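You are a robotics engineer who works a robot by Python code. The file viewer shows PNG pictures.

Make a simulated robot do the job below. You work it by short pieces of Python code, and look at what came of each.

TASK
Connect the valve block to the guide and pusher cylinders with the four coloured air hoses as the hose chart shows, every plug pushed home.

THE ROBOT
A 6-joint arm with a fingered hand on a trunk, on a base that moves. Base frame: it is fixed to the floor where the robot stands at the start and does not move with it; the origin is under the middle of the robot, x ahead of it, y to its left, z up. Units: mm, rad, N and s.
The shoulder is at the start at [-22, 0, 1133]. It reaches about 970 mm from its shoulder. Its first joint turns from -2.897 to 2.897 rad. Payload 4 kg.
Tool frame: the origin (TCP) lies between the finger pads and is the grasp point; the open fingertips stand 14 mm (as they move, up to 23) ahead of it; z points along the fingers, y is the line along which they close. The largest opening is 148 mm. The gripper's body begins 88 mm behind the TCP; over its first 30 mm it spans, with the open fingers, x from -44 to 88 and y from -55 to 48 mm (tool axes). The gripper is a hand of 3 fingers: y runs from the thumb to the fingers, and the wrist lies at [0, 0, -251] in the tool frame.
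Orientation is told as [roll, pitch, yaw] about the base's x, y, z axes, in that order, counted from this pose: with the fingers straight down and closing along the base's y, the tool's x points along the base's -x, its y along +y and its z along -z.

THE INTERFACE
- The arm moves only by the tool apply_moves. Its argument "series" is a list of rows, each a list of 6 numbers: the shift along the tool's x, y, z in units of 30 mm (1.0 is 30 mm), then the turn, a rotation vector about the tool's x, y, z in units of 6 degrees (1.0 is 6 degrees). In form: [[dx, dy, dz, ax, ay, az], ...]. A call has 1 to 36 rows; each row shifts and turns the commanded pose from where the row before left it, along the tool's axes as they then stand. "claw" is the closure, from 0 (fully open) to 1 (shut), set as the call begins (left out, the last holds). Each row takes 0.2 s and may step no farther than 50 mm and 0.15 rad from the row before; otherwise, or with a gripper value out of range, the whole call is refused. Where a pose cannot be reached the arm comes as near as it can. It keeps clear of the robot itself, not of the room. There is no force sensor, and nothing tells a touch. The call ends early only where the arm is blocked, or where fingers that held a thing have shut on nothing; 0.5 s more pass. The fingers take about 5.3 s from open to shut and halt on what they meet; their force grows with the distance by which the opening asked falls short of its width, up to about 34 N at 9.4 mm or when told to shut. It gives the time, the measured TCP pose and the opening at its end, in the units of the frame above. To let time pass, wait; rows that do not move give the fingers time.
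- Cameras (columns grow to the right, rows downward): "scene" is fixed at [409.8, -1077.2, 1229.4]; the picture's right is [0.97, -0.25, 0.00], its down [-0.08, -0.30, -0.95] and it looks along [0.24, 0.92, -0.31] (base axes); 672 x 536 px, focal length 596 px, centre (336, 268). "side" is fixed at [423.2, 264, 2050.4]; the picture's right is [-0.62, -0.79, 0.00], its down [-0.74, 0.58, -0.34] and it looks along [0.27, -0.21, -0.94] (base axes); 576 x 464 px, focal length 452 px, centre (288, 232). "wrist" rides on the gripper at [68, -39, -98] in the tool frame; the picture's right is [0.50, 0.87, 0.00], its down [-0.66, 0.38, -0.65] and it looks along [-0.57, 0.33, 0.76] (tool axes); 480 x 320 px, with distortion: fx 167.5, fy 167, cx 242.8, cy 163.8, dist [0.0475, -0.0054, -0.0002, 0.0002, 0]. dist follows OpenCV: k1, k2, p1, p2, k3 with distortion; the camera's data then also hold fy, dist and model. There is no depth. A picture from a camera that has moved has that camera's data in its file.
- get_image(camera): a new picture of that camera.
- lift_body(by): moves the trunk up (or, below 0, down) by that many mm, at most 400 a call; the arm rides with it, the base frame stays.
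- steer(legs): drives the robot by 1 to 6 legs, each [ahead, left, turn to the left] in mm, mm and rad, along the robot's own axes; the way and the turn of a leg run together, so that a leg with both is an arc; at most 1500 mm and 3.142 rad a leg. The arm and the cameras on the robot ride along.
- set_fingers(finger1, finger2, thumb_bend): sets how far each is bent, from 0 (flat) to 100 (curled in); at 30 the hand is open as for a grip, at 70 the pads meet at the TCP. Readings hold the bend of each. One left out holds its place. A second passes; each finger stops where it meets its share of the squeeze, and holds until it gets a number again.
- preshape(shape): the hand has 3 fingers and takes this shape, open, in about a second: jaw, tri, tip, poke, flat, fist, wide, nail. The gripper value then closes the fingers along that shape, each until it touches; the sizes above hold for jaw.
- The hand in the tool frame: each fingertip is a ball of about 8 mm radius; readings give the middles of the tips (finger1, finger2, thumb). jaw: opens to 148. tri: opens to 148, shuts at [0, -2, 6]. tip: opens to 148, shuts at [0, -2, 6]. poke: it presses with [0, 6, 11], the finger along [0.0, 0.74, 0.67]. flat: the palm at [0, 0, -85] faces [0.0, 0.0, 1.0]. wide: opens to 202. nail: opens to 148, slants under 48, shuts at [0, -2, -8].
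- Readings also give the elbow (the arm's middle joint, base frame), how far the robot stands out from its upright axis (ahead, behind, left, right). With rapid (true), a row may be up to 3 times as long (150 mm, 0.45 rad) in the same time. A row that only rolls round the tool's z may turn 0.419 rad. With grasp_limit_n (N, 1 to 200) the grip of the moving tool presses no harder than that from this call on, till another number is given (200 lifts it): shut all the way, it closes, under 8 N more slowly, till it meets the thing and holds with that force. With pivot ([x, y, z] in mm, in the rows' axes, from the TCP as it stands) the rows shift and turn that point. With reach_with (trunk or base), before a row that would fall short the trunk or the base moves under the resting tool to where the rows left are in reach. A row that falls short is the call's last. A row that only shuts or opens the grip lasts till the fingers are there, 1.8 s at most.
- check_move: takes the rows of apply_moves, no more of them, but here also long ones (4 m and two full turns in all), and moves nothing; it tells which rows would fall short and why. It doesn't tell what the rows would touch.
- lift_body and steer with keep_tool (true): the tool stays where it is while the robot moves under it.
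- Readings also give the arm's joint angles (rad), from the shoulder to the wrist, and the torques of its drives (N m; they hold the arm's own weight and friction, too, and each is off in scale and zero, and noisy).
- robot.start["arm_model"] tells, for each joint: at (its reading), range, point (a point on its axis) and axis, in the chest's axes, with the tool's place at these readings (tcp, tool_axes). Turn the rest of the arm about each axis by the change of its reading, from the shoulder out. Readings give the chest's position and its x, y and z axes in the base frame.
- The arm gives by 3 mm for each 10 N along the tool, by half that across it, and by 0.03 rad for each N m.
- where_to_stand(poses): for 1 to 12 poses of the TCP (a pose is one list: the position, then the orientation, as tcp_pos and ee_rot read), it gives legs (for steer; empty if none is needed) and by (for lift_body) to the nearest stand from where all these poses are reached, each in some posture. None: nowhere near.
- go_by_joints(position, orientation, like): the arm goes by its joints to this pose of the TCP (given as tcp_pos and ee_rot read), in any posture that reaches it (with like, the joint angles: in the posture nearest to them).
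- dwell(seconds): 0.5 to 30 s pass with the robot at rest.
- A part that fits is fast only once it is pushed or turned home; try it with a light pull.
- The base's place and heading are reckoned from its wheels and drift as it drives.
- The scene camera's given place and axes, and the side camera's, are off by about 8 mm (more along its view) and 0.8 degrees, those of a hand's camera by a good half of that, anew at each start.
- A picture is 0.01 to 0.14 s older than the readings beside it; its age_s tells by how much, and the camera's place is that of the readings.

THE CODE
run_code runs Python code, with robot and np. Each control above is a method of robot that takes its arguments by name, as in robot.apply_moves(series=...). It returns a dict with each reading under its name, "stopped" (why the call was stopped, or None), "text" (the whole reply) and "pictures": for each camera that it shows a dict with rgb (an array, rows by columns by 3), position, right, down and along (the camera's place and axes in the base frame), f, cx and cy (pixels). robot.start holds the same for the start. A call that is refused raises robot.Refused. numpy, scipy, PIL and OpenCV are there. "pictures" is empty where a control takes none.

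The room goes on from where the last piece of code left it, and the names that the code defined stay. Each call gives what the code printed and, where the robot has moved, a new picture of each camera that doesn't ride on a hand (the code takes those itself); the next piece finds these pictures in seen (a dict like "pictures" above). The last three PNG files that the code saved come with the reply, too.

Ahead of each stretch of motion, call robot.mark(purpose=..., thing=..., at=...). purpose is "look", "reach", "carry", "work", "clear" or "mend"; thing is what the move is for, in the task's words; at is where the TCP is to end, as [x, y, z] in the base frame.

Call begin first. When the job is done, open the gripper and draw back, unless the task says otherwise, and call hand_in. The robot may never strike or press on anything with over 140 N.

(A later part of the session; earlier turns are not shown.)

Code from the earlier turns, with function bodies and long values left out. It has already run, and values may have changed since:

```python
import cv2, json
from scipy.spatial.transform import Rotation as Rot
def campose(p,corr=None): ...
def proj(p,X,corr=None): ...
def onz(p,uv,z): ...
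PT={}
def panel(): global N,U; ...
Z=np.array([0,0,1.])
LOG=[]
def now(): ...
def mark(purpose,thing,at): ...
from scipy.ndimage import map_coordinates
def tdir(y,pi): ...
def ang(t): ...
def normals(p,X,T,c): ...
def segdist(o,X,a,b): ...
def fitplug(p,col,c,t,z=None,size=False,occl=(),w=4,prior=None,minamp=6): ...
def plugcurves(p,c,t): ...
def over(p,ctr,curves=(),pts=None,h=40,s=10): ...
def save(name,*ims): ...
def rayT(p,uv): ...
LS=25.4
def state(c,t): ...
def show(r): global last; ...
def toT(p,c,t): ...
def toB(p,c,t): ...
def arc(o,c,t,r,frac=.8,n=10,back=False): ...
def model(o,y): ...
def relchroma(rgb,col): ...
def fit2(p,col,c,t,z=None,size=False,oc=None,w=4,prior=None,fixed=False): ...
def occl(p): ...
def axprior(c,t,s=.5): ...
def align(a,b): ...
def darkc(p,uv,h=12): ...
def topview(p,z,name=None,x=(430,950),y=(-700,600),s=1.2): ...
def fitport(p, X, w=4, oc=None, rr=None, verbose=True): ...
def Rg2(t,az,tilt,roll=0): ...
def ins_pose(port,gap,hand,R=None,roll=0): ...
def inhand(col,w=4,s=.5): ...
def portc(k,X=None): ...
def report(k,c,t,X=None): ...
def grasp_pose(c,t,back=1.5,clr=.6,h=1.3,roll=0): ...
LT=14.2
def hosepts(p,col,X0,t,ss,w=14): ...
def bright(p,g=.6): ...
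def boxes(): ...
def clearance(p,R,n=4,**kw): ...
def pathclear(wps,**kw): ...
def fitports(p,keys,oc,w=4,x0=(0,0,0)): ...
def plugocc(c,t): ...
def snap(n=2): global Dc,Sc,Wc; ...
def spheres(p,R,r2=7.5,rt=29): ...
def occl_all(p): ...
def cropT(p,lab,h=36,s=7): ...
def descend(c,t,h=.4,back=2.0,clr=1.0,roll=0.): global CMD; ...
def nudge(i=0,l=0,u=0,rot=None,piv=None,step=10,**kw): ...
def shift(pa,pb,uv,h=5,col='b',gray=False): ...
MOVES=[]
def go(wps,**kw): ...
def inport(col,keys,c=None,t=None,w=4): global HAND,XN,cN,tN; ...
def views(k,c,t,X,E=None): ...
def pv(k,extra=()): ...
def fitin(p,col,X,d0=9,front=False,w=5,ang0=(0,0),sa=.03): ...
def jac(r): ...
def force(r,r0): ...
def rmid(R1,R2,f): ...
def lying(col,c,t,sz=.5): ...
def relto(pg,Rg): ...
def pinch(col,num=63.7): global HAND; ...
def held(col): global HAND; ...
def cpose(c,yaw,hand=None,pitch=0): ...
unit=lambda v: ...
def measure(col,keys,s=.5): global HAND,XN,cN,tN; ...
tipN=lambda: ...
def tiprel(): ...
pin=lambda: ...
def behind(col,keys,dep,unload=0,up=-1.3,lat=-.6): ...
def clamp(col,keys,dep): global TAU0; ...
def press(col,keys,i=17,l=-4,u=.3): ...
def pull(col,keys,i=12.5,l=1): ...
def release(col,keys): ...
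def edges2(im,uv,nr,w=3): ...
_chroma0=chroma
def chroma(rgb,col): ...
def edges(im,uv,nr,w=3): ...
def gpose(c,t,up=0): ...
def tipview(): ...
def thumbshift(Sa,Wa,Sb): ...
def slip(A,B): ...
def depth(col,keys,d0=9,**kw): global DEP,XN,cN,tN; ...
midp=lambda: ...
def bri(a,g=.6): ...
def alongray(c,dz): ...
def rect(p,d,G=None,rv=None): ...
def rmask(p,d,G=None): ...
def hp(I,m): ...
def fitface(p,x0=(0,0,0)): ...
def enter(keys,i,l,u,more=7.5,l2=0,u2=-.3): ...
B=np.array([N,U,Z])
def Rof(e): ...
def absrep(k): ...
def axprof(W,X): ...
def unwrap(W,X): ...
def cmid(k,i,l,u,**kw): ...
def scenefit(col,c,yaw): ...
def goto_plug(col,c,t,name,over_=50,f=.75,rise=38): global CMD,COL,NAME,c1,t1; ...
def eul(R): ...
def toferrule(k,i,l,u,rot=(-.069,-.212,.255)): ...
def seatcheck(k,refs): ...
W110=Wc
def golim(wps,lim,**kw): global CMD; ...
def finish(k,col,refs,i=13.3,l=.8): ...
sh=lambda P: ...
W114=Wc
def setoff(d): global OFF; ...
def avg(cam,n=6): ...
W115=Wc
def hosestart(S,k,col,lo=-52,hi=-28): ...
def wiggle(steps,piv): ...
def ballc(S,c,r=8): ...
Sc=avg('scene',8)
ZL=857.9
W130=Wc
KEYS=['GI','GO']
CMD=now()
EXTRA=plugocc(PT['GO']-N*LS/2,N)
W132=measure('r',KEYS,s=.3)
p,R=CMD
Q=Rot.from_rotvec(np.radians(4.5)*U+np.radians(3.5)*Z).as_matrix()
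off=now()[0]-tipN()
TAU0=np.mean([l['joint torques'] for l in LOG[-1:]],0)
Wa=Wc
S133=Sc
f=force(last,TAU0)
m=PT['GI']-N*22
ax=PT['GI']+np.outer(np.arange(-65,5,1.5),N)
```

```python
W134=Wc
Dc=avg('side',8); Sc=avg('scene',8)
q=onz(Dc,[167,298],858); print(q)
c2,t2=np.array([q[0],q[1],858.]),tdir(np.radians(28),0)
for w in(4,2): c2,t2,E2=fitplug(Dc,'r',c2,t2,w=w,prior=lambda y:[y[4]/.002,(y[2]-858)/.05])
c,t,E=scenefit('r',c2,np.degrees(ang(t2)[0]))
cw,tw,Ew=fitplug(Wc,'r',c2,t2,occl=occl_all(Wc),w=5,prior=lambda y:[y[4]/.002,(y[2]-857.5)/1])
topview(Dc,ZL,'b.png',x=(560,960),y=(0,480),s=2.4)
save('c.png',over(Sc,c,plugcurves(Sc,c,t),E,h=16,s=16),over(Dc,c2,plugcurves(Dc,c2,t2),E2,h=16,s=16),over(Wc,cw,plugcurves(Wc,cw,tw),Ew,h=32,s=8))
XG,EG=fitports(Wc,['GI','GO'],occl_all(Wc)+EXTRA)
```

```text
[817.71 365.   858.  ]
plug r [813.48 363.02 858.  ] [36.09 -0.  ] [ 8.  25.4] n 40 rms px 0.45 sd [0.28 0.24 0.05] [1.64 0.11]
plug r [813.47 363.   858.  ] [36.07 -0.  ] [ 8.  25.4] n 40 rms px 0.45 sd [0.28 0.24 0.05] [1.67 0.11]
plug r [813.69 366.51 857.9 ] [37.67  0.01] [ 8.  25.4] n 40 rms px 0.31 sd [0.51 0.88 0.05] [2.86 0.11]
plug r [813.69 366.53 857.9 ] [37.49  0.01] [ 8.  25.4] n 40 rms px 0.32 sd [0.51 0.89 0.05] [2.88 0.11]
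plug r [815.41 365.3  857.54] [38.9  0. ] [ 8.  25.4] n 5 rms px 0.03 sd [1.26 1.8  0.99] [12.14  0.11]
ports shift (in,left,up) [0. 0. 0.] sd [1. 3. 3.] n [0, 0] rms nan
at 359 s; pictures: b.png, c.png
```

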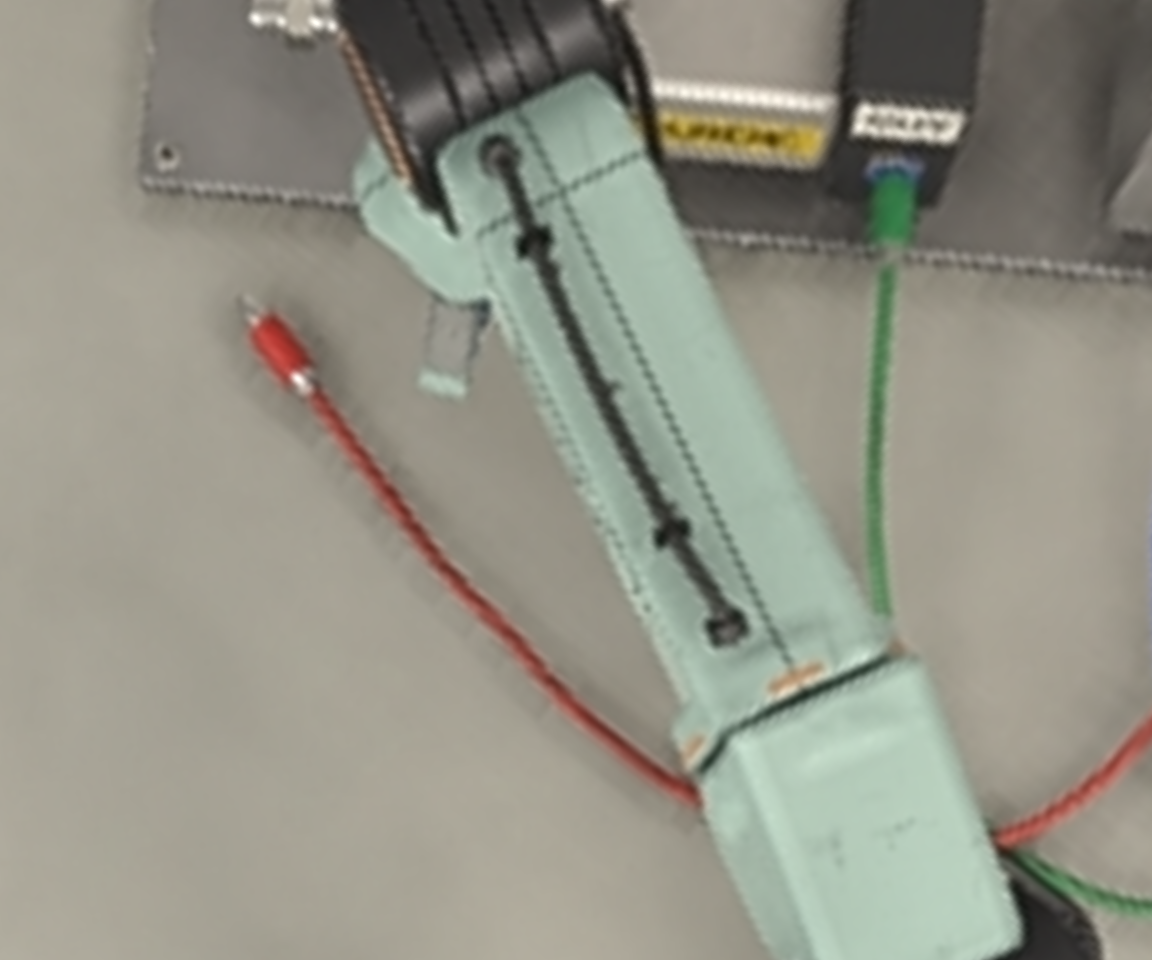

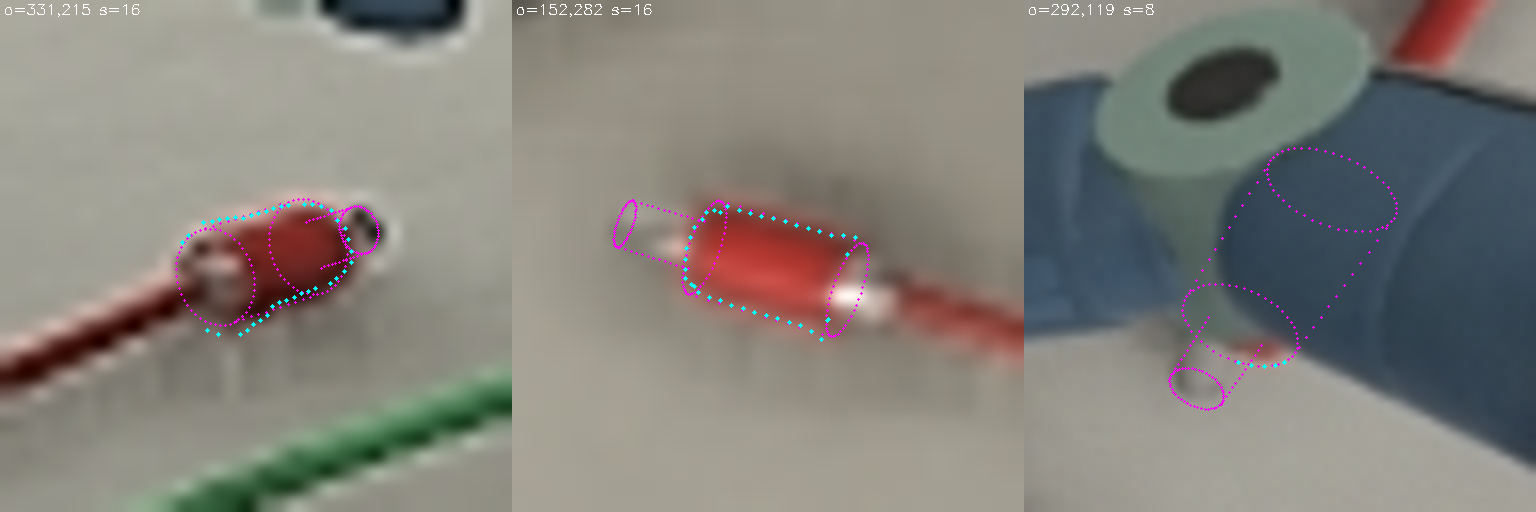

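```python
cr=np.array([814.,364.8,857.5]); tr=tdir(np.radians(37),0); EXTRA=[]
CMD=now(); p,R=CMD; ph,Rh=gpose(cr,tr,15)
wps=[(p*.45+ph*.55-N*8+Z*12,rmid(R,Rh,.6)),(ph,Rh)]
pc=pathclear(wps); print(pc, clearance(*gpose(cr,tr),1,rt=33)); assert pc[0]>6
mark('mend','pick up the red hose plug again',gpose(cr,tr)[0])
go(wps,step=30,astep=.12,blend=10)
show(robot.set_fingers(finger2=70.3,thumb_bend=57))
c1,t1=lying('r',cr,tr,sz=3)
```

```text
(16.4, 'Ttip', 'GI') [(43.4, 'Tdip', 'plate')]
None 360.9 [799.9, 368.1, 883.3] [-0.065, -0.27, 0.917] 30.2 [63.0, 70.0, 63.0] [[25.2, 14.8, -8.6], [-7.2, 3.9, 5.7], [0.0, -21.2, 7.0]] q [-0.541, 0.51, 0.0, 1.162, -0.089, 1.0, -1.911] tau [-1.64, -22.35, -0.24, -7.98, 0.02, -0.38, 0.02] [182.2, 26.5, 934.9]
8 rows; err [ 1.52 -0.63  3.14] [-0.46 -0.16  0.14]
None 361.7 [799.9, 367.6, 883.5] [-0.063, -0.271, 0.914] 41.3 [63.0, 70.0, 56.0] [[25.2, 14.8, -8.6], [-7.2, 3.9, 5.7], [0.2, -34.2, 5.8]] q [-0.541, 0.508, 0.0, 1.164, -0.087, 1.0, -1.911] tau [-1.47, -21.82, -0.07, -7.92, -0.02, -0.31, 0.02] [182.2, 26.4, 934.9]
plug r [814.32 365.26 855.96] [37.22  0.  ] [ 8.  25.4] n 40 rms px 0.09 sd [0.24 0.38 0.41] [0.39 0.11]
plug r [814.3  365.24 855.98] [37.19 -0.  ] [ 8.  25.4] n 40 rms px 0.09 sd [0.23 0.38 0.4 ] [0.39 0.11]
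tips rel plug (fwd,left,up) [array([-39.24,  17.83,  26.66]), array([-2.51, 15.58, 22.26]), array([ -0.01, -23.14,  22.64])]
in tool free [  0.34 -10.36  27.74] fused (array([  0.36, -10.36,  27.7 ]), array([-0.93, -0.25,  0.27]))
at 362 s; pictures: scene, side, a.png
```

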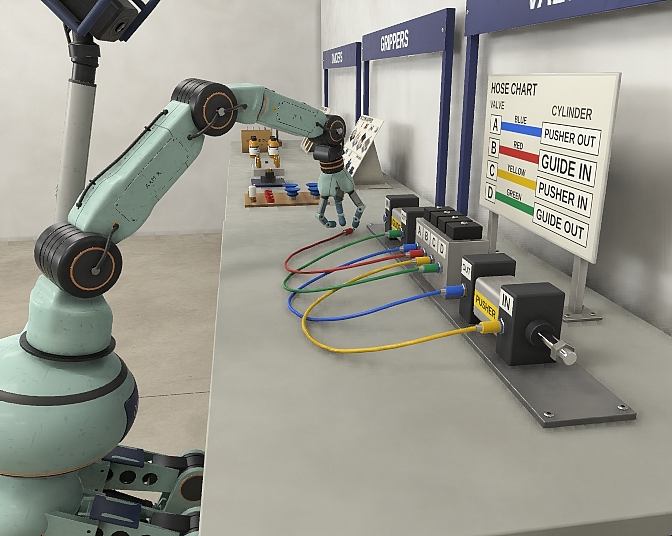

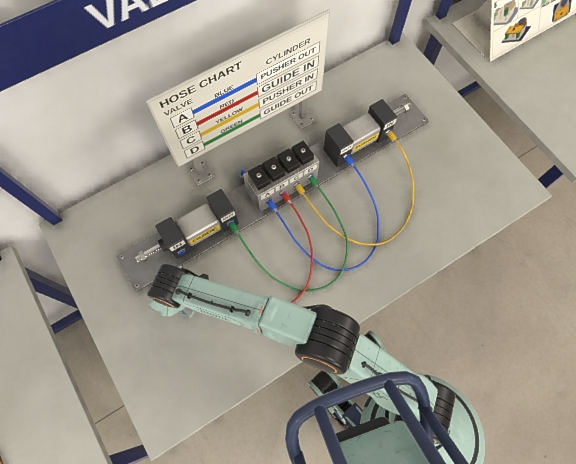

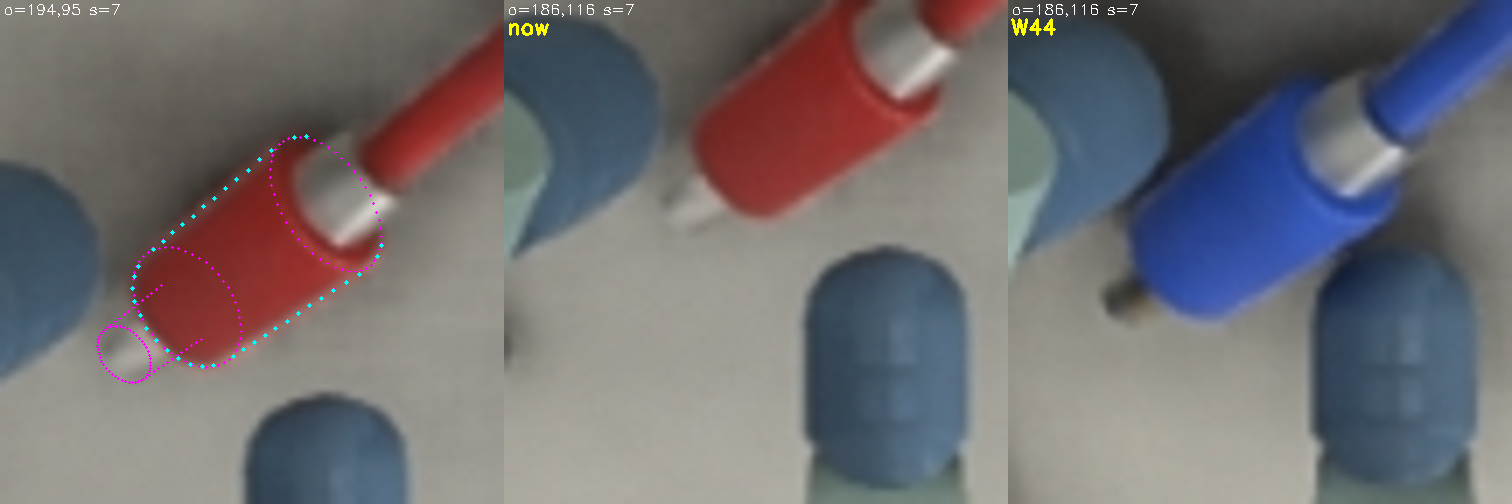

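```python
TAU0=np.mean([l['joint torques'] for l in LOG[-2:]],0); ZL=856.2
GC=np.array([-3.8,-13.5,10.3])
pg,Rg_=gpose(c1,t1); pr,Rr=relto(pg,Rg_); print(pg,pr)
go([(pg*.15+pr*.85,Rr)],step=8)
c1,t1=lying('r',c1,t1,sz=3); print('force',force(last,TAU0),'tcp above',now()[0][2]-c1[2])
save('b.png',cropT(Wc,'now'),cropT(W114,'W114'),cropT(W110,'W110'))
```

```text
[799.34 368.87 864.09] [797.99 369.92 863.04]
None 363.0 [798.4, 370.0, 866.0] [-0.051, -0.274, 0.919] 41.3 [63.0, 70.0, 56.0] [[25.2, 14.8, -8.6], [-7.2, 3.9, 5.7], [0.2, -34.2, 5.8]] q [-0.536, 0.517, 0.0, 1.203, -0.07, 0.955, -1.927] tau [-1.32, -22.06, -0.17, -8.02, 0.08, -0.36, -0.02] [182.3, 26.4, 934.9]
5 rows; err [-0.09 -1.36  0.09] [-0.35  0.05  0.39]
plug r [814.4  364.62 856.07] [36.64 -0.  ] [ 8.  25.4] n 40 rms px 0.14 sd [0.24 0.38 0.32] [0.38 0.11]
plug r [814.34 364.54 856.13] [36.65 -0.  ] [ 8.  25.4] n 40 rms px 0.14 sd [0.24 0.37 0.32] [0.38 0.11]
tips rel plug (fwd,left,up) [array([-40.29,  20.07,   7.89]), array([-3.54, 18.61,  3.4 ]), array([ -0.27, -20.06,   3.31])]
in tool free [ -4.63 -14.77   9.6 ] fused (array([ -4.56, -14.78,   9.51]), array([-0.93, -0.26,  0.27]))
force [-0.04  0.17  0.05] tcp above 7.151951989700592
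at 363 s; pictures: scene, side, a.png, b.png
```

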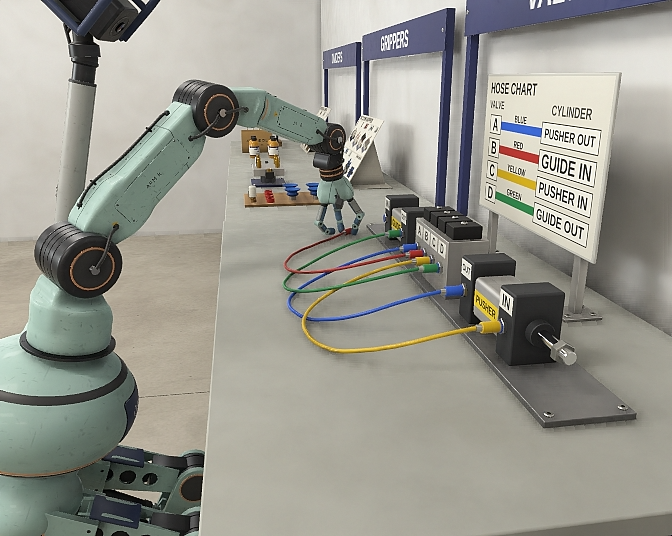

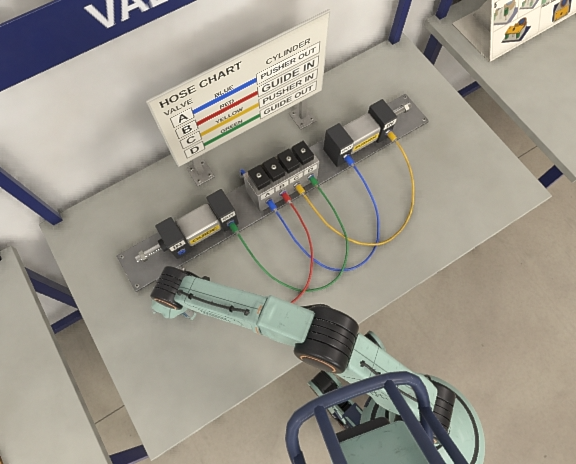

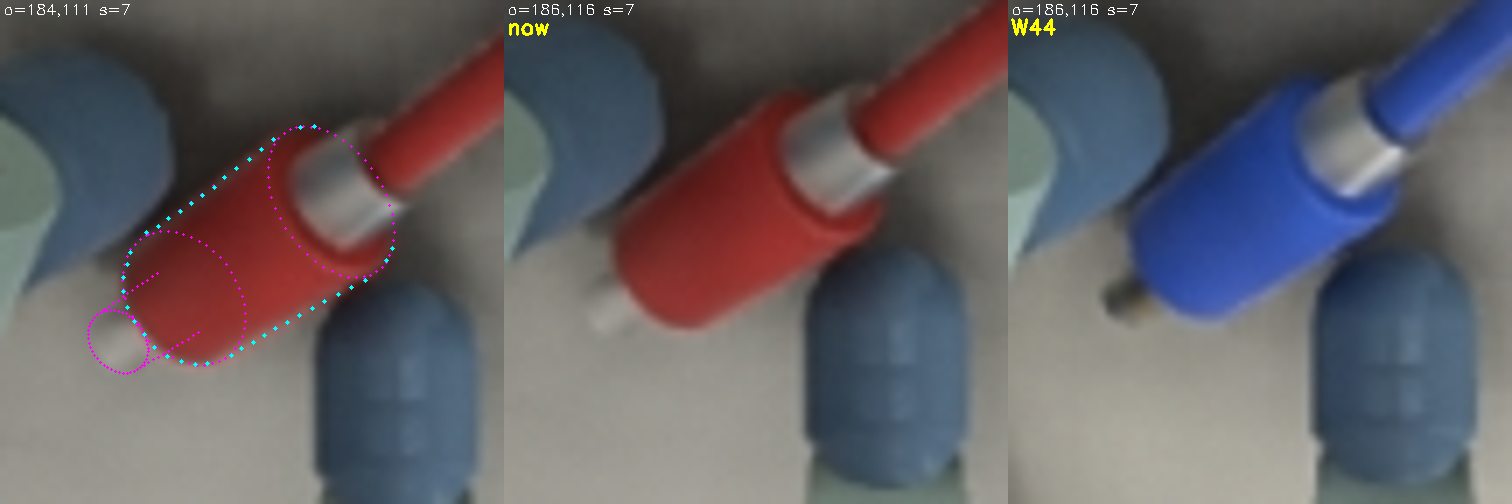

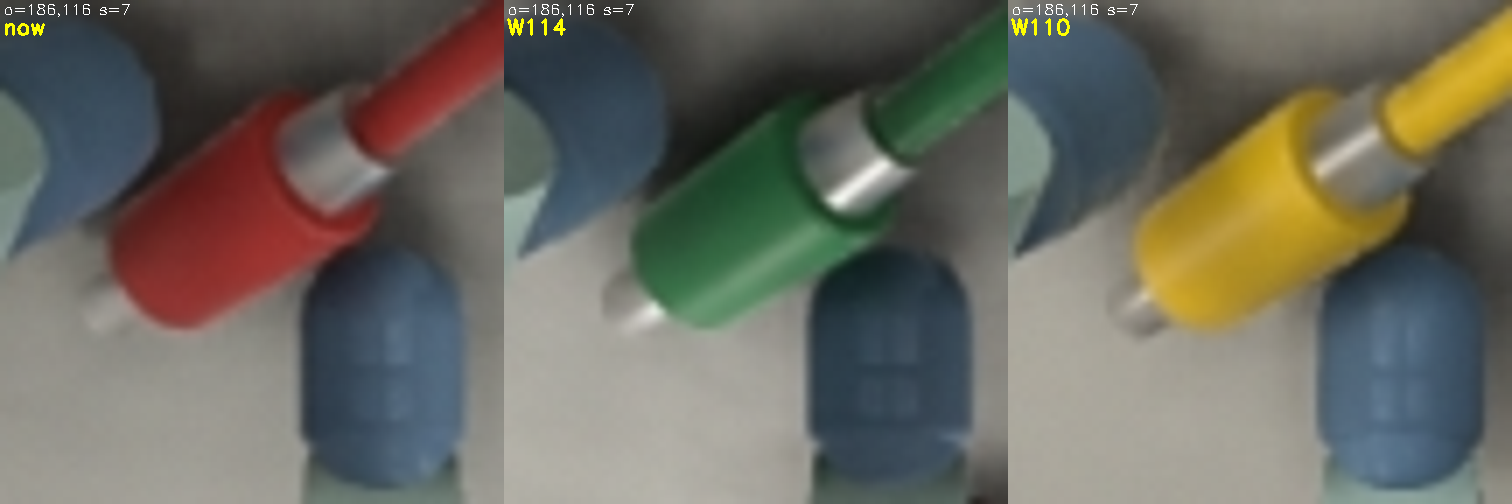

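```python
W135=Wc
pinch('r'); print(force(last,TAU0)); W136=Wc
save('b.png',cropT(Wc,'now'),cropT(W130,'W130'),cropT(W115,'W115'))
```

```text
None 364.3 [798.3, 370.0, 866.2] [-0.051, -0.274, 0.919] 29.4 [63.0, 69.0, 63.0] [[25.2, 14.8, -8.6], [-8.3, 6.1, 6.9], [-0.4, -19.3, 5.2]] q [-0.536, 0.517, 0.0, 1.203, -0.07, 0.955, -1.927] tau [-1.07, -21.31, -0.04, -7.5, 0.08, -0.35, -0.03] [182.2, 26.4, 934.9]
plug r [808.38 370.23 855.68] [31.64  0.53] [ 8.  25.4] n 20 rms px 0.13 sd [0.27 0.65 0.56] [1.15 1.4 ]
plug r [808.99 371.54 854.65] [31.76  1.  ] [ 8.  25.4] n 16 rms px 0.4 sd [0.38 0.93 0.85] [1.22 1.89]
tips rel plug (fwd,left,up) [array([-39.81,   8.67,   8.92]), array([-2.58, 12.93,  3.12]), array([ -1.28, -13.68,   3.96])]
HAND (array([-5.3 , -6.75,  9.99]), array([-0.9 , -0.35,  0.26])) tcp moved [-0.17  0.1   0.22] d 26.65445553748941
[ 0.19  0.32 -1.32]
at 364 s; pictures: scene, side, a.png, b.png
```

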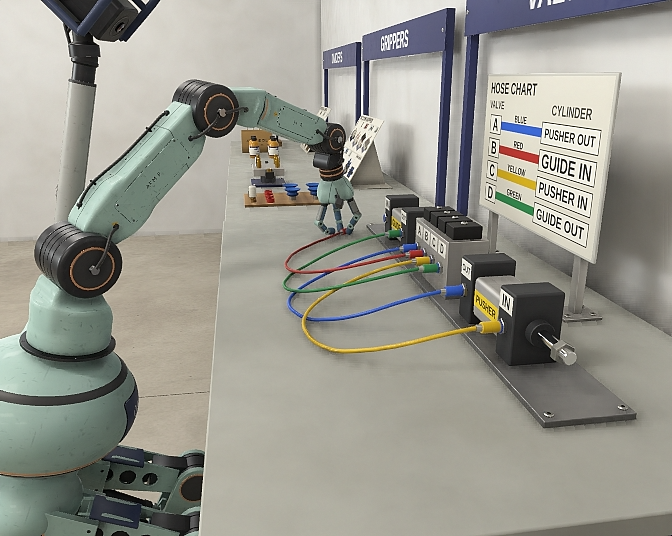

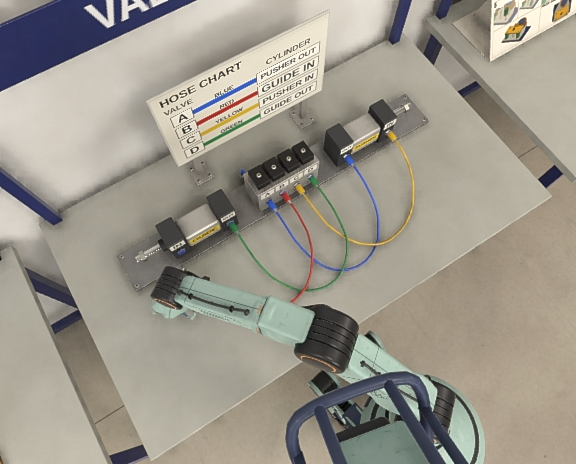

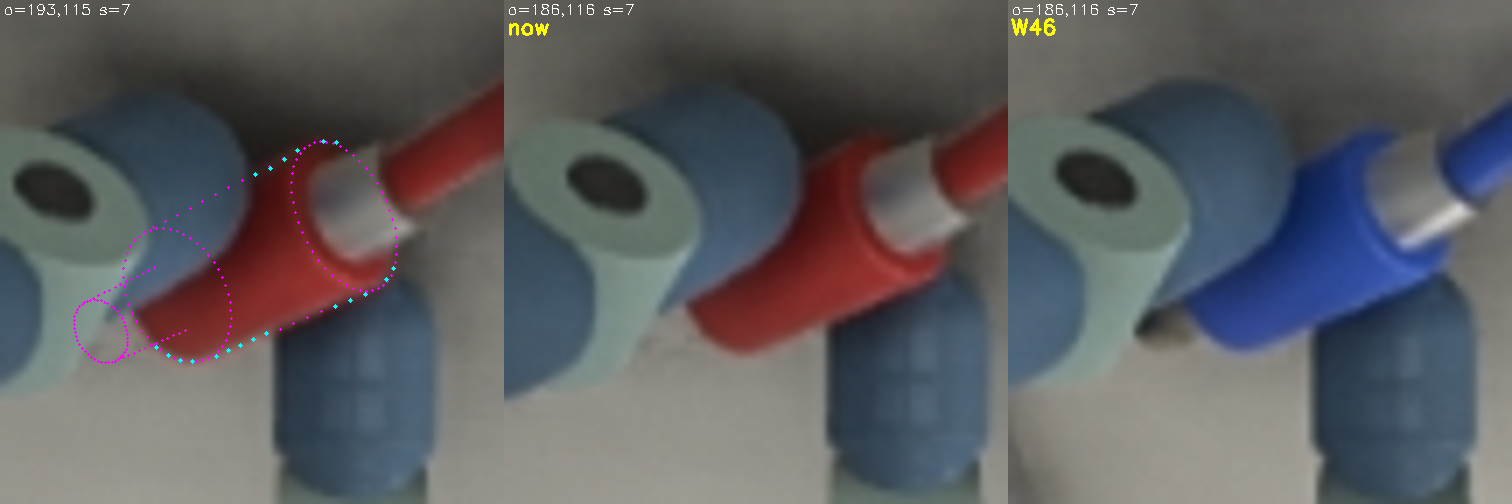

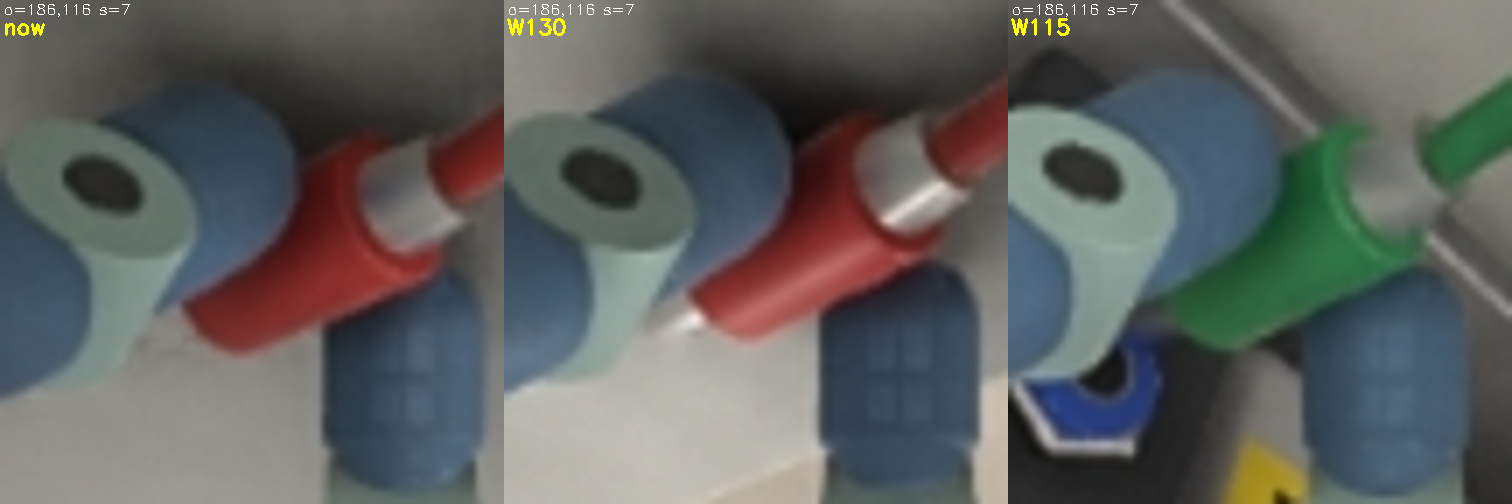

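```python
CMD=now(); p,R=CMD
H2=(np.array([-5.1,-8.5,9.3]),unit([-.91,-.36,.19])); EXTRA=plugocc(PT['GO']-N*LS/2,N)
mark('carry','red hose plug to GUIDE IN',ins_pose(PT['GI'],0,H2)[0])
go([(p+np.array([0,-2.,10]),R)],step=6)
snap(); c,t,E=inhand('r'); W137=Wc
assert len(E)>10 and c[2]>861
HAND=toT(Wc,c,t)
wps=[cpose([809,343,892],23,H2),cpose([816,297,912],7,H2),cpose([829,273,912.5],-3,H2),ins_pose(PT['GI']+Z*1.3,8,H2)]
pc=pathclear(wps); print(pc); assert pc[0]>4
go(wps,step=20,astep=.1,blend=8)
W138=measure('r',KEYS,s=.3)
save('c.png',cropT(Wc,'now'),cropT(W137,'lifted'),cropT(W132,'W132'))
```

```text
None 365.4 [797.6, 367.3, 874.9] [-0.051, -0.276, 0.921] 31.7 [63.0, 70.0, 61.0] [[25.2, 14.8, -8.6], [-7.2, 3.9, 6.2], [0.0, -23.1, 5.0]] q [-0.534, 0.504, 0.0, 1.194, -0.068, 0.974, -1.93] tau [-1.34, -21.85, -0.26, -7.86, 0.06, -0.24, -0.01] [182.2, 26.4, 934.9]
4 rows; err [0.45 0.46 1.31] [ 0.22 -0.1  -0.07]
plug r [810.7  365.96 868.33] [34.72  1.31] [ 8.  25.4] n 24 rms px 0.15 sd [0.21 0.46 0.41] [1.15 1.57]
tips rel plug (fwd,left,up) [array([-39.18,  14.15,   8.  ]), array([-2.36, 13.92,  2.33]), array([ -1.28, -14.03,   2.9 ])]
in hand (array([-4.63, -9.97,  8.59]), array([-0.92, -0.3 ,  0.25]))
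(24.6, 'F2dip', 'GI')
None 367.8 [835.9, 273.5, 920.4] [-0.064, -0.176, 0.286] 31.6 [63.0, 70.0, 61.0] [[25.2, 14.8, -8.6], [-7.2, 3.9, 6.2], [0.0, -23.1, 5.0]] q [-0.438, 0.538, 0.0, 0.969, -0.195, 1.269, -1.372] tau [-0.65, -22.11, -0.2, -8.19, -0.2, -0.27, -0.03] [182.1, 26.4, 934.9]
10 rows; err [-1.05 -0.86 -2.4 ] [0.15 0.16 0.05]
plug r [843.81 264.29 912.04] [-1.19 -0.55] [ 8.  25.4] n 25 rms px 0.14 sd [0.27 0.19 0.34] [1.   1.55]
tips rel plug (fwd,left,up) [array([-38.64,  15.12,   9.35]), array([-2.22, 14.24,  1.57]), array([ -1.34, -13.67,   3.3 ])]
in hand (array([ -4.73, -10.22,   8.34]), array([-0.94, -0.29,  0.2 ]))
ports shift (in,left,up) [-0.51  2.93 -3.56] sd [1.11 0.65 0.92] n [14, 0] rms 0.1
tip rel port (in,left,up) [-8.44 -3.59  3.15] yaw,pitch off [ 4.28 -0.55]
at 368 s; pictures: scene, side, a.png, b.png, c.png
```

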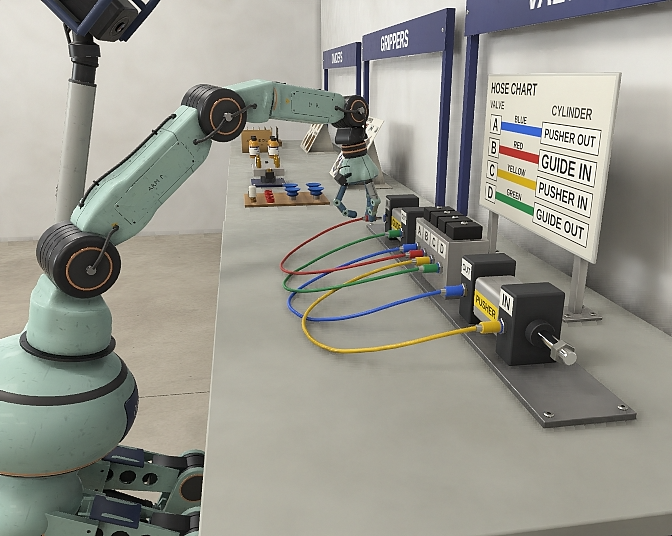

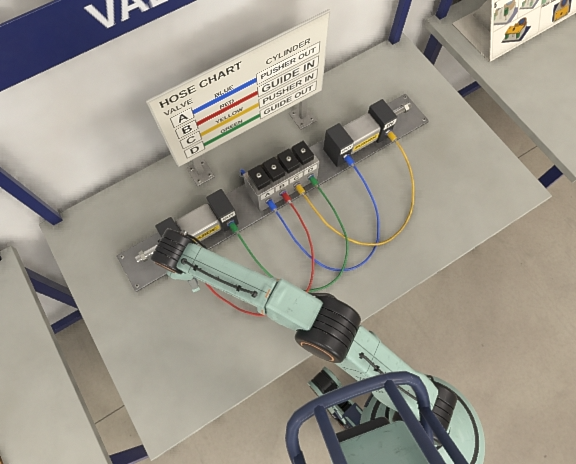

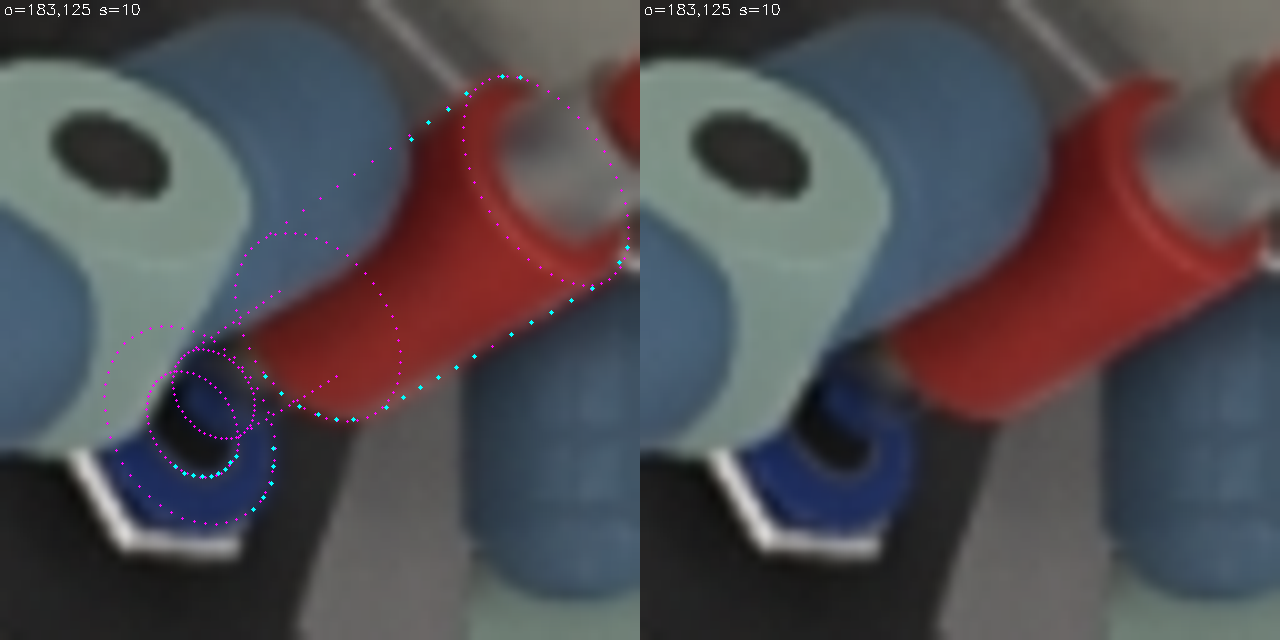

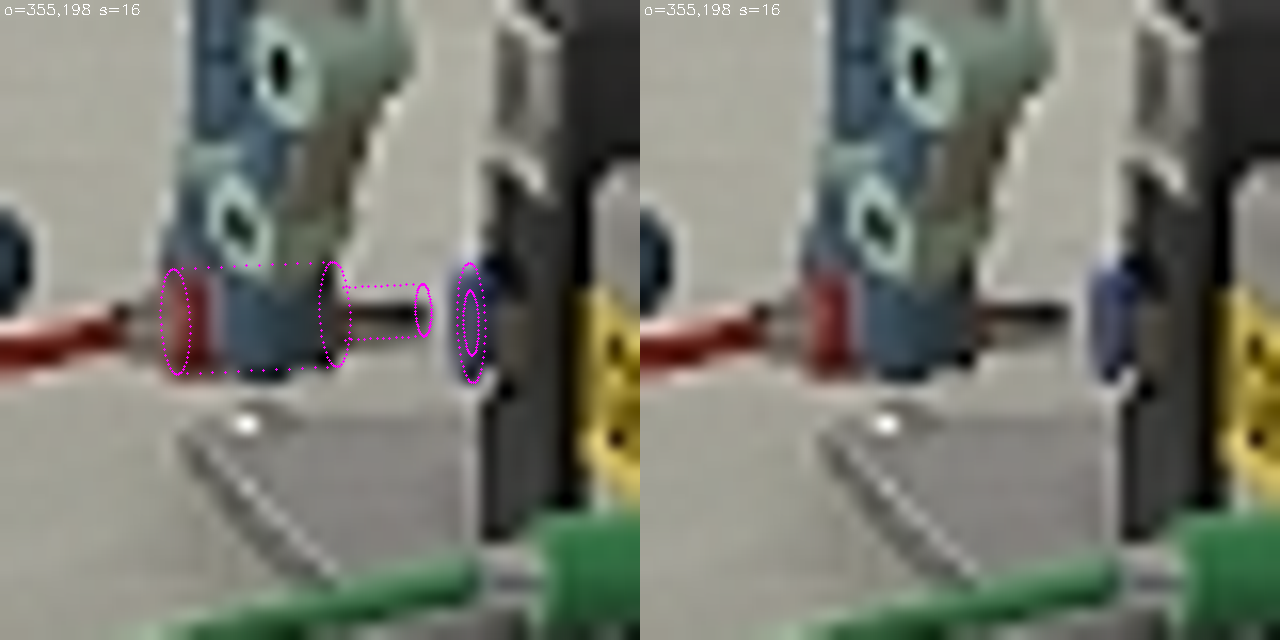

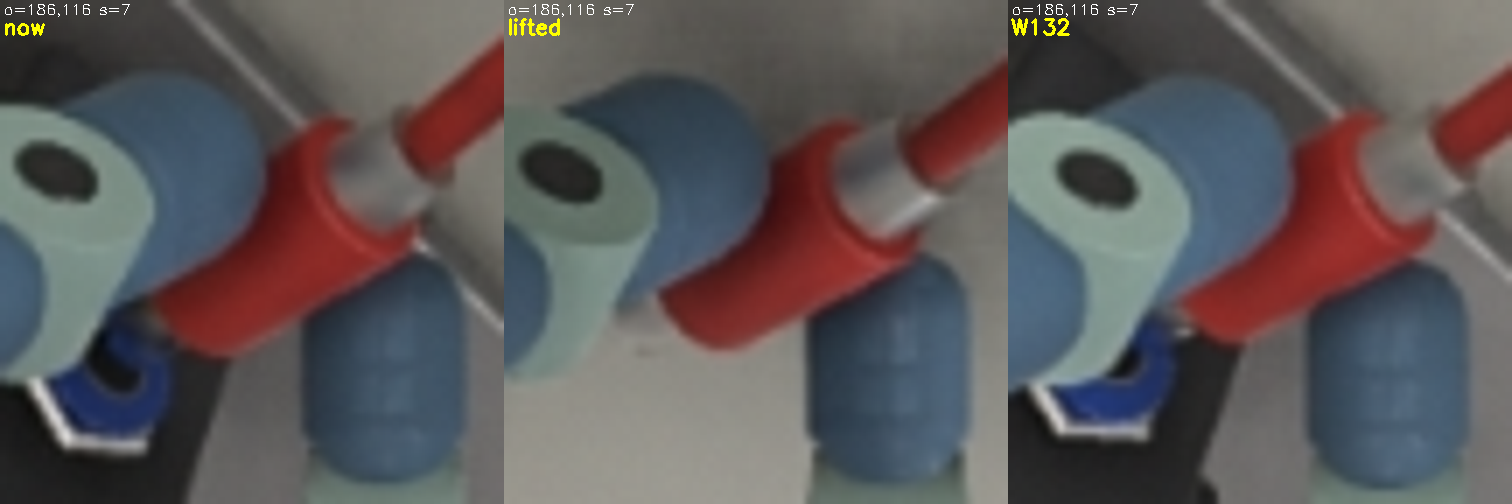

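```python
nudge(5.4,3.1,-2.6,rot=(0,0,-4.0),piv=tipN(),step=6)
W139=measure('r',KEYS,s=.3); print(force(last,LOG[-2]))
```

```text
None 368.9 [842.1, 278.0, 919.5] [-0.065, -0.176, 0.217] 31.6 [63.0, 70.0, 61.0] [[25.2, 14.8, -8.6], [-6.3, 3.4, 5.7], [0.0, -23.1, 5.0]] q [-0.447, 0.576, 0.0, 0.906, -0.208, 1.302, -1.297] tau [-1.52, -23.31, -0.04, -7.96, -0.18, -0.27, 0.07] [182.2, 26.4, 934.9]
4 rows; err [-0.38  0.47 -0.18] [0.26 0.11 0.02]
plug r [850.29 270.02 911.6 ] [-5.31  0.53] [ 8.  25.4] n 22 rms px 0.14 sd [0.28 0.18 0.34] [1.07 1.66]
tips rel plug (fwd,left,up) [array([-38.53,  15.09,  10.14]), array([-3.04, 13.53,  2.06]), array([ -1.3 , -13.63,   3.35])]
in hand (array([ -4.75, -10.27,   8.4 ]), array([-0.94, -0.29,  0.18]))
ports shift (in,left,up) [-0.12  3.25 -0.09] sd [0.97 0.51 1.  ] n [4, 0] rms 0.17
tip rel port (in,left,up) [-2.85  0.49 -0.26] yaw,pitch off [0.16 0.53]
[-0.54  0.16  0.62]
at 369 s; pictures: scene, side, a.png, b.png
```

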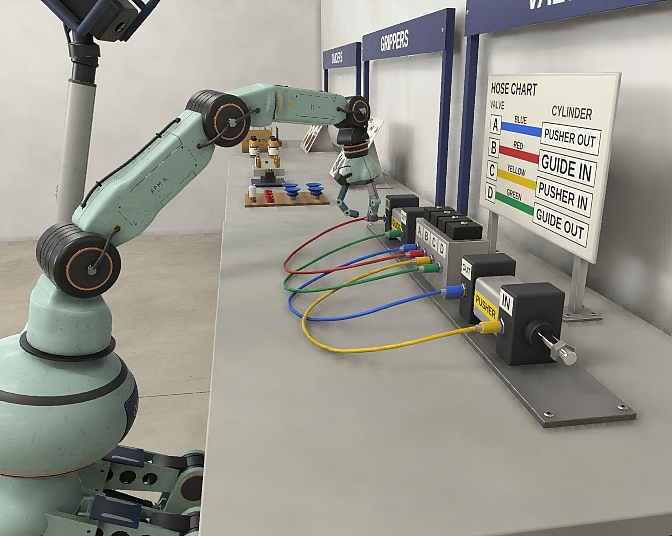

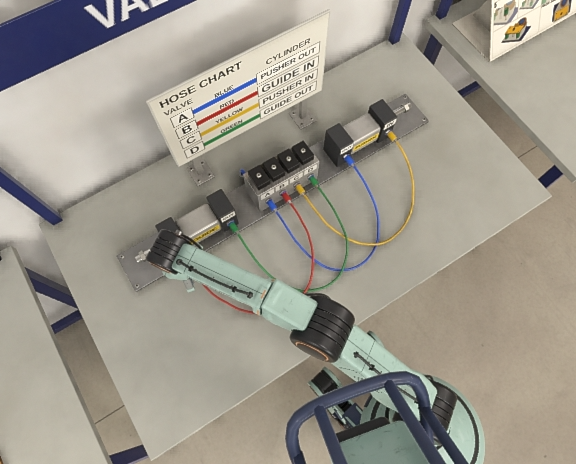

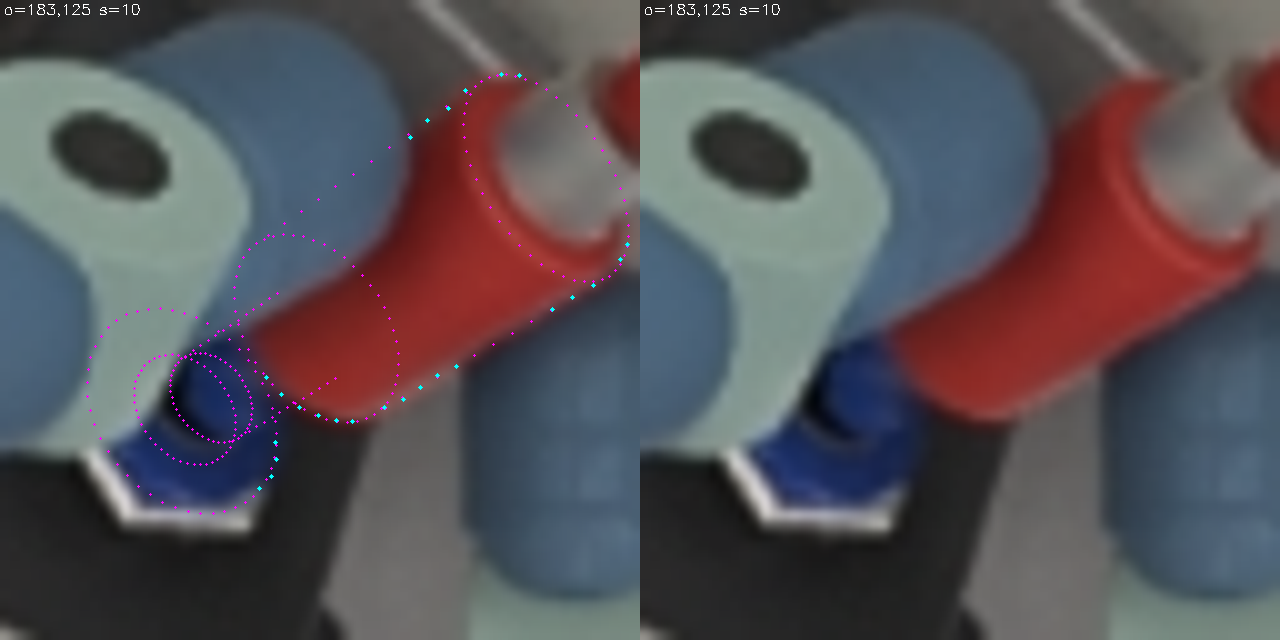

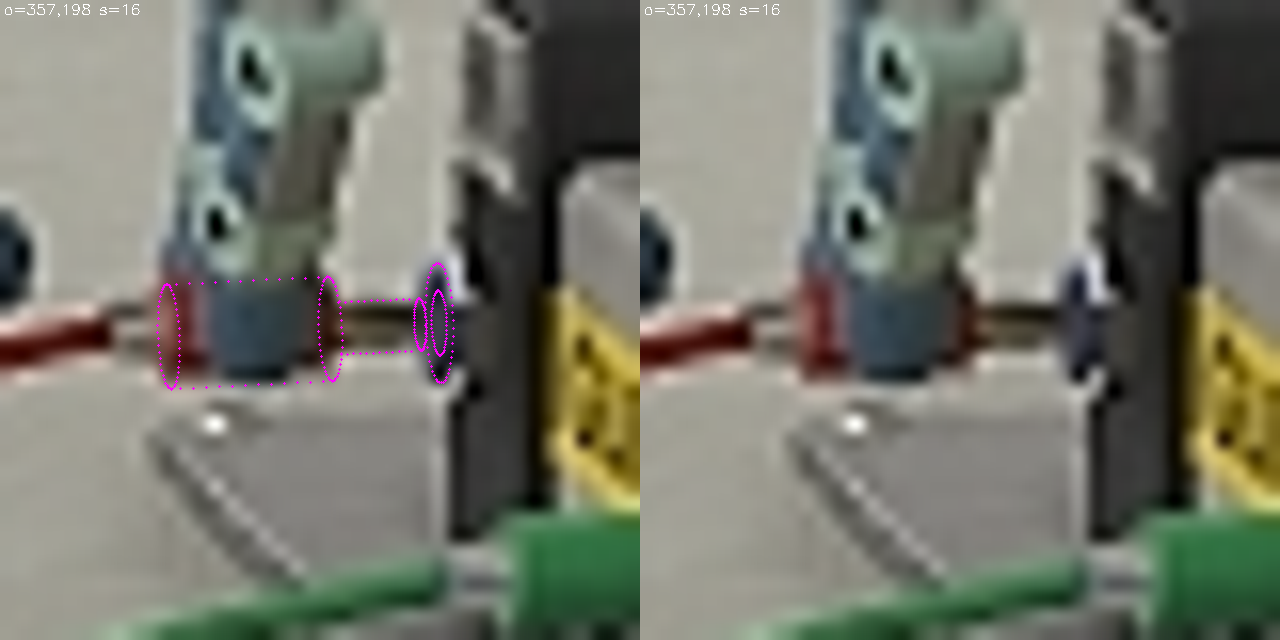

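```python
from scipy.optimize import least_squares
X138=PT['GI']+B.T@np.array([-.51,2.93,-3.56])
# track the port by warping its lower part (collet face + hex) from W138
def samp(W,P):
    uv=(proj(W,P)-.5); im=cv2.GaussianBlur(W['rgb'].astype(np.float32),(0,0),.7)
    return np.stack([map_coordinates(im[...,k],uv[:,::-1].T,order=3) for k in range(3)],1)
def trackport(W,X0,W0=None,Xr=None):
    W0=W0 or W138; Xr=X138 if Xr is None else Xr
    g=np.array([(a,b) for a in np.arange(-14,14,.6) for b in np.arange(-14,14,.6) if 7.5<np.hypot(a,b)<13.5]); D=np.outer(g[:,0],U)+np.outer(g[:,1],Z)+N*2.5
    uv=proj(W0,Xr+D); D=D[(uv[:,1]>125+48.5)]
    uv=proj(W,X0+D); D=D[(uv[:,1]>171.5)|((uv[:,0]>198)&(uv[:,1]>169))]
    ref=samp(W0,Xr+D); o,_=campose(W); v=unit(X0-o); a=unit(np.cross(v,Z)); b=np.cross(v,a); best=None
    for x0 in([0,0],[1.5,0],[-1.5,0],[0,1.5],[0,-1.5]):
        r=least_squares(lambda x:(samp(W,X0+a*(x[0]-10)+b*(x[1]-10)+D)*x[2]-ref).ravel(),[10+x0[0],10+x0[1],1],diff_step=5e-3,loss='soft_l1',f_scale=10)
        if best is None or r.cost<best.cost: best=r
    x=best.x; print('n',len(D),'rms',np.sqrt(np.mean(best.fun**2))); return X0+a*(x[0]-10)+b*(x[1]-10),v
Xt,v=trackport(Wc,PT['GI']+B.T@np.array([-.5,3,-1.5]))
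tip=cN+tN*(LS/2+LT)
for k in(-1,0,1): print(k,B@(tip-(Xt+k*v)))
S=avg('scene',8)
def scprof(S,k,col,ss):
    im=_chroma0(S['rgb'],col); z=np.arange(-14,14,.2); out=[]
    for s in ss:
        v=np.mean([map_coordinates(im,(proj(S,PT[k]+(s+d)*N+np.outer(z,Z))-.5)[:,::-1].T,order=1) for d in(-1,0,1)],0); v=np.clip(v-np.median(np.r_[v[:10],v[-10:]]),0,None); v=np.minimum(v,.6*v.max())
        out.append((s,round(float((v*z).sum()/v.sum()),2)))
    return out
print(scprof(S,'GI','r',[-58,-54,-41,-39,-19,-18]),hosestart(S,'GI','r',-58,-40))
print(scprof(S133,'GI','r',[-58,-54,-41,-39,-19,-18]),hosestart(S133,'GI','r',-58,-40))
print('collet',scprof(S,'GI','b',[0,1,2]), 'GO',scprof(S,'GO','g',[-40,-37,-22,-12,-4]))
m=cN+tN*12
save('a.png',over(Wc,m,plugcurves(Wc,cN,tN)+portc('GI',Xt),h=32,s=10),over(S,m,plugcurves(S,cN+PT['GI']-Xt,tN)+portc('GI',PT['GI']),h=16,s=20))
```

```text
n 371 rms 7.405792681492299
-1 [-1.37  0.65  0.79]
0 [-2.11  0.35  1.4 ]
1 [-2.84  0.05  2.01]
[(-58, -0.24), (-54, 0.04), (-41, -0.55), (-39, -1.28), (-19, -2.06), (-18, -1.47)] (-51.6, -51.4)
[(-58, -3.8), (-54, -3.54), (-41, -2.69), (-39, -3.34), (-19, -5.01), (-18, -4.21)] (-40.2, -53.8)
collet [(0, 0.7), (1, 0.63), (2, 0.58)] GO [(-40, -1.57), (-37, -1.14), (-22, -0.46), (-12, 2.67), (-4, 2.52)]
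at 369 s; pictures: a.png
```

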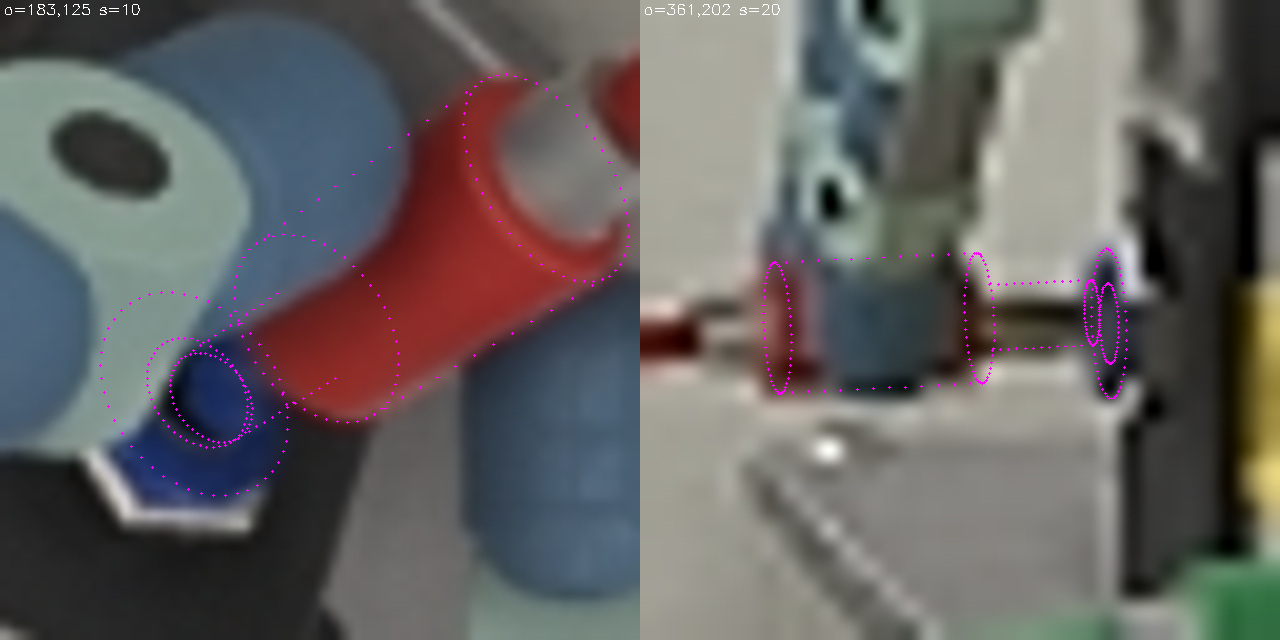

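```python
TAU0=np.array(LOG[-1]['joint torques']); Wa=Wc; S139=S
nudge(5.0,-.3,-.6,step=5); snap(); f=force(last,TAU0); s=slip(Wa,Wc); print('force',f)
m=PT['GI']-N*22; ax=PT['GI']+np.outer(np.arange(-65,5,1.5),N)
print(hosestart(Sc,'GI','r',-58,-40))
save('b.png',over(S139,m,[ax],h=20,s=16),over(Sc,m,[ax],h=20,s=16))
save('c.png',cropT(Wa,'before',s=9),cropT(Wc,'now',s=9))
```

```text
None 369.8 [846.6, 277.2, 919.4] [-0.065, -0.176, 0.217] 31.6 [63.0, 70.0, 61.0] [[25.2, 14.8, -8.6], [-6.3, 3.4, 5.7], [0.0, -23.1, 5.0]] q [-0.442, 0.593, 0.0, 0.874, -0.204, 1.314, -1.306] tau [-1.18, -23.96, -0.2, -8.17, -0.21, -0.44, 0.01] [182.2, 26.4, 934.9]
3 rows; err [-1.05 -1.53  0.44] [ 0.2   0.21 -0.13]
rear shift: fwd mm -0.65 perp px (+ = up/left) -0.18
force [0.55 0.11 0.43]
(-46.8, -46.4)
at 370 s; pictures: scene, side, b.png, c.png
```

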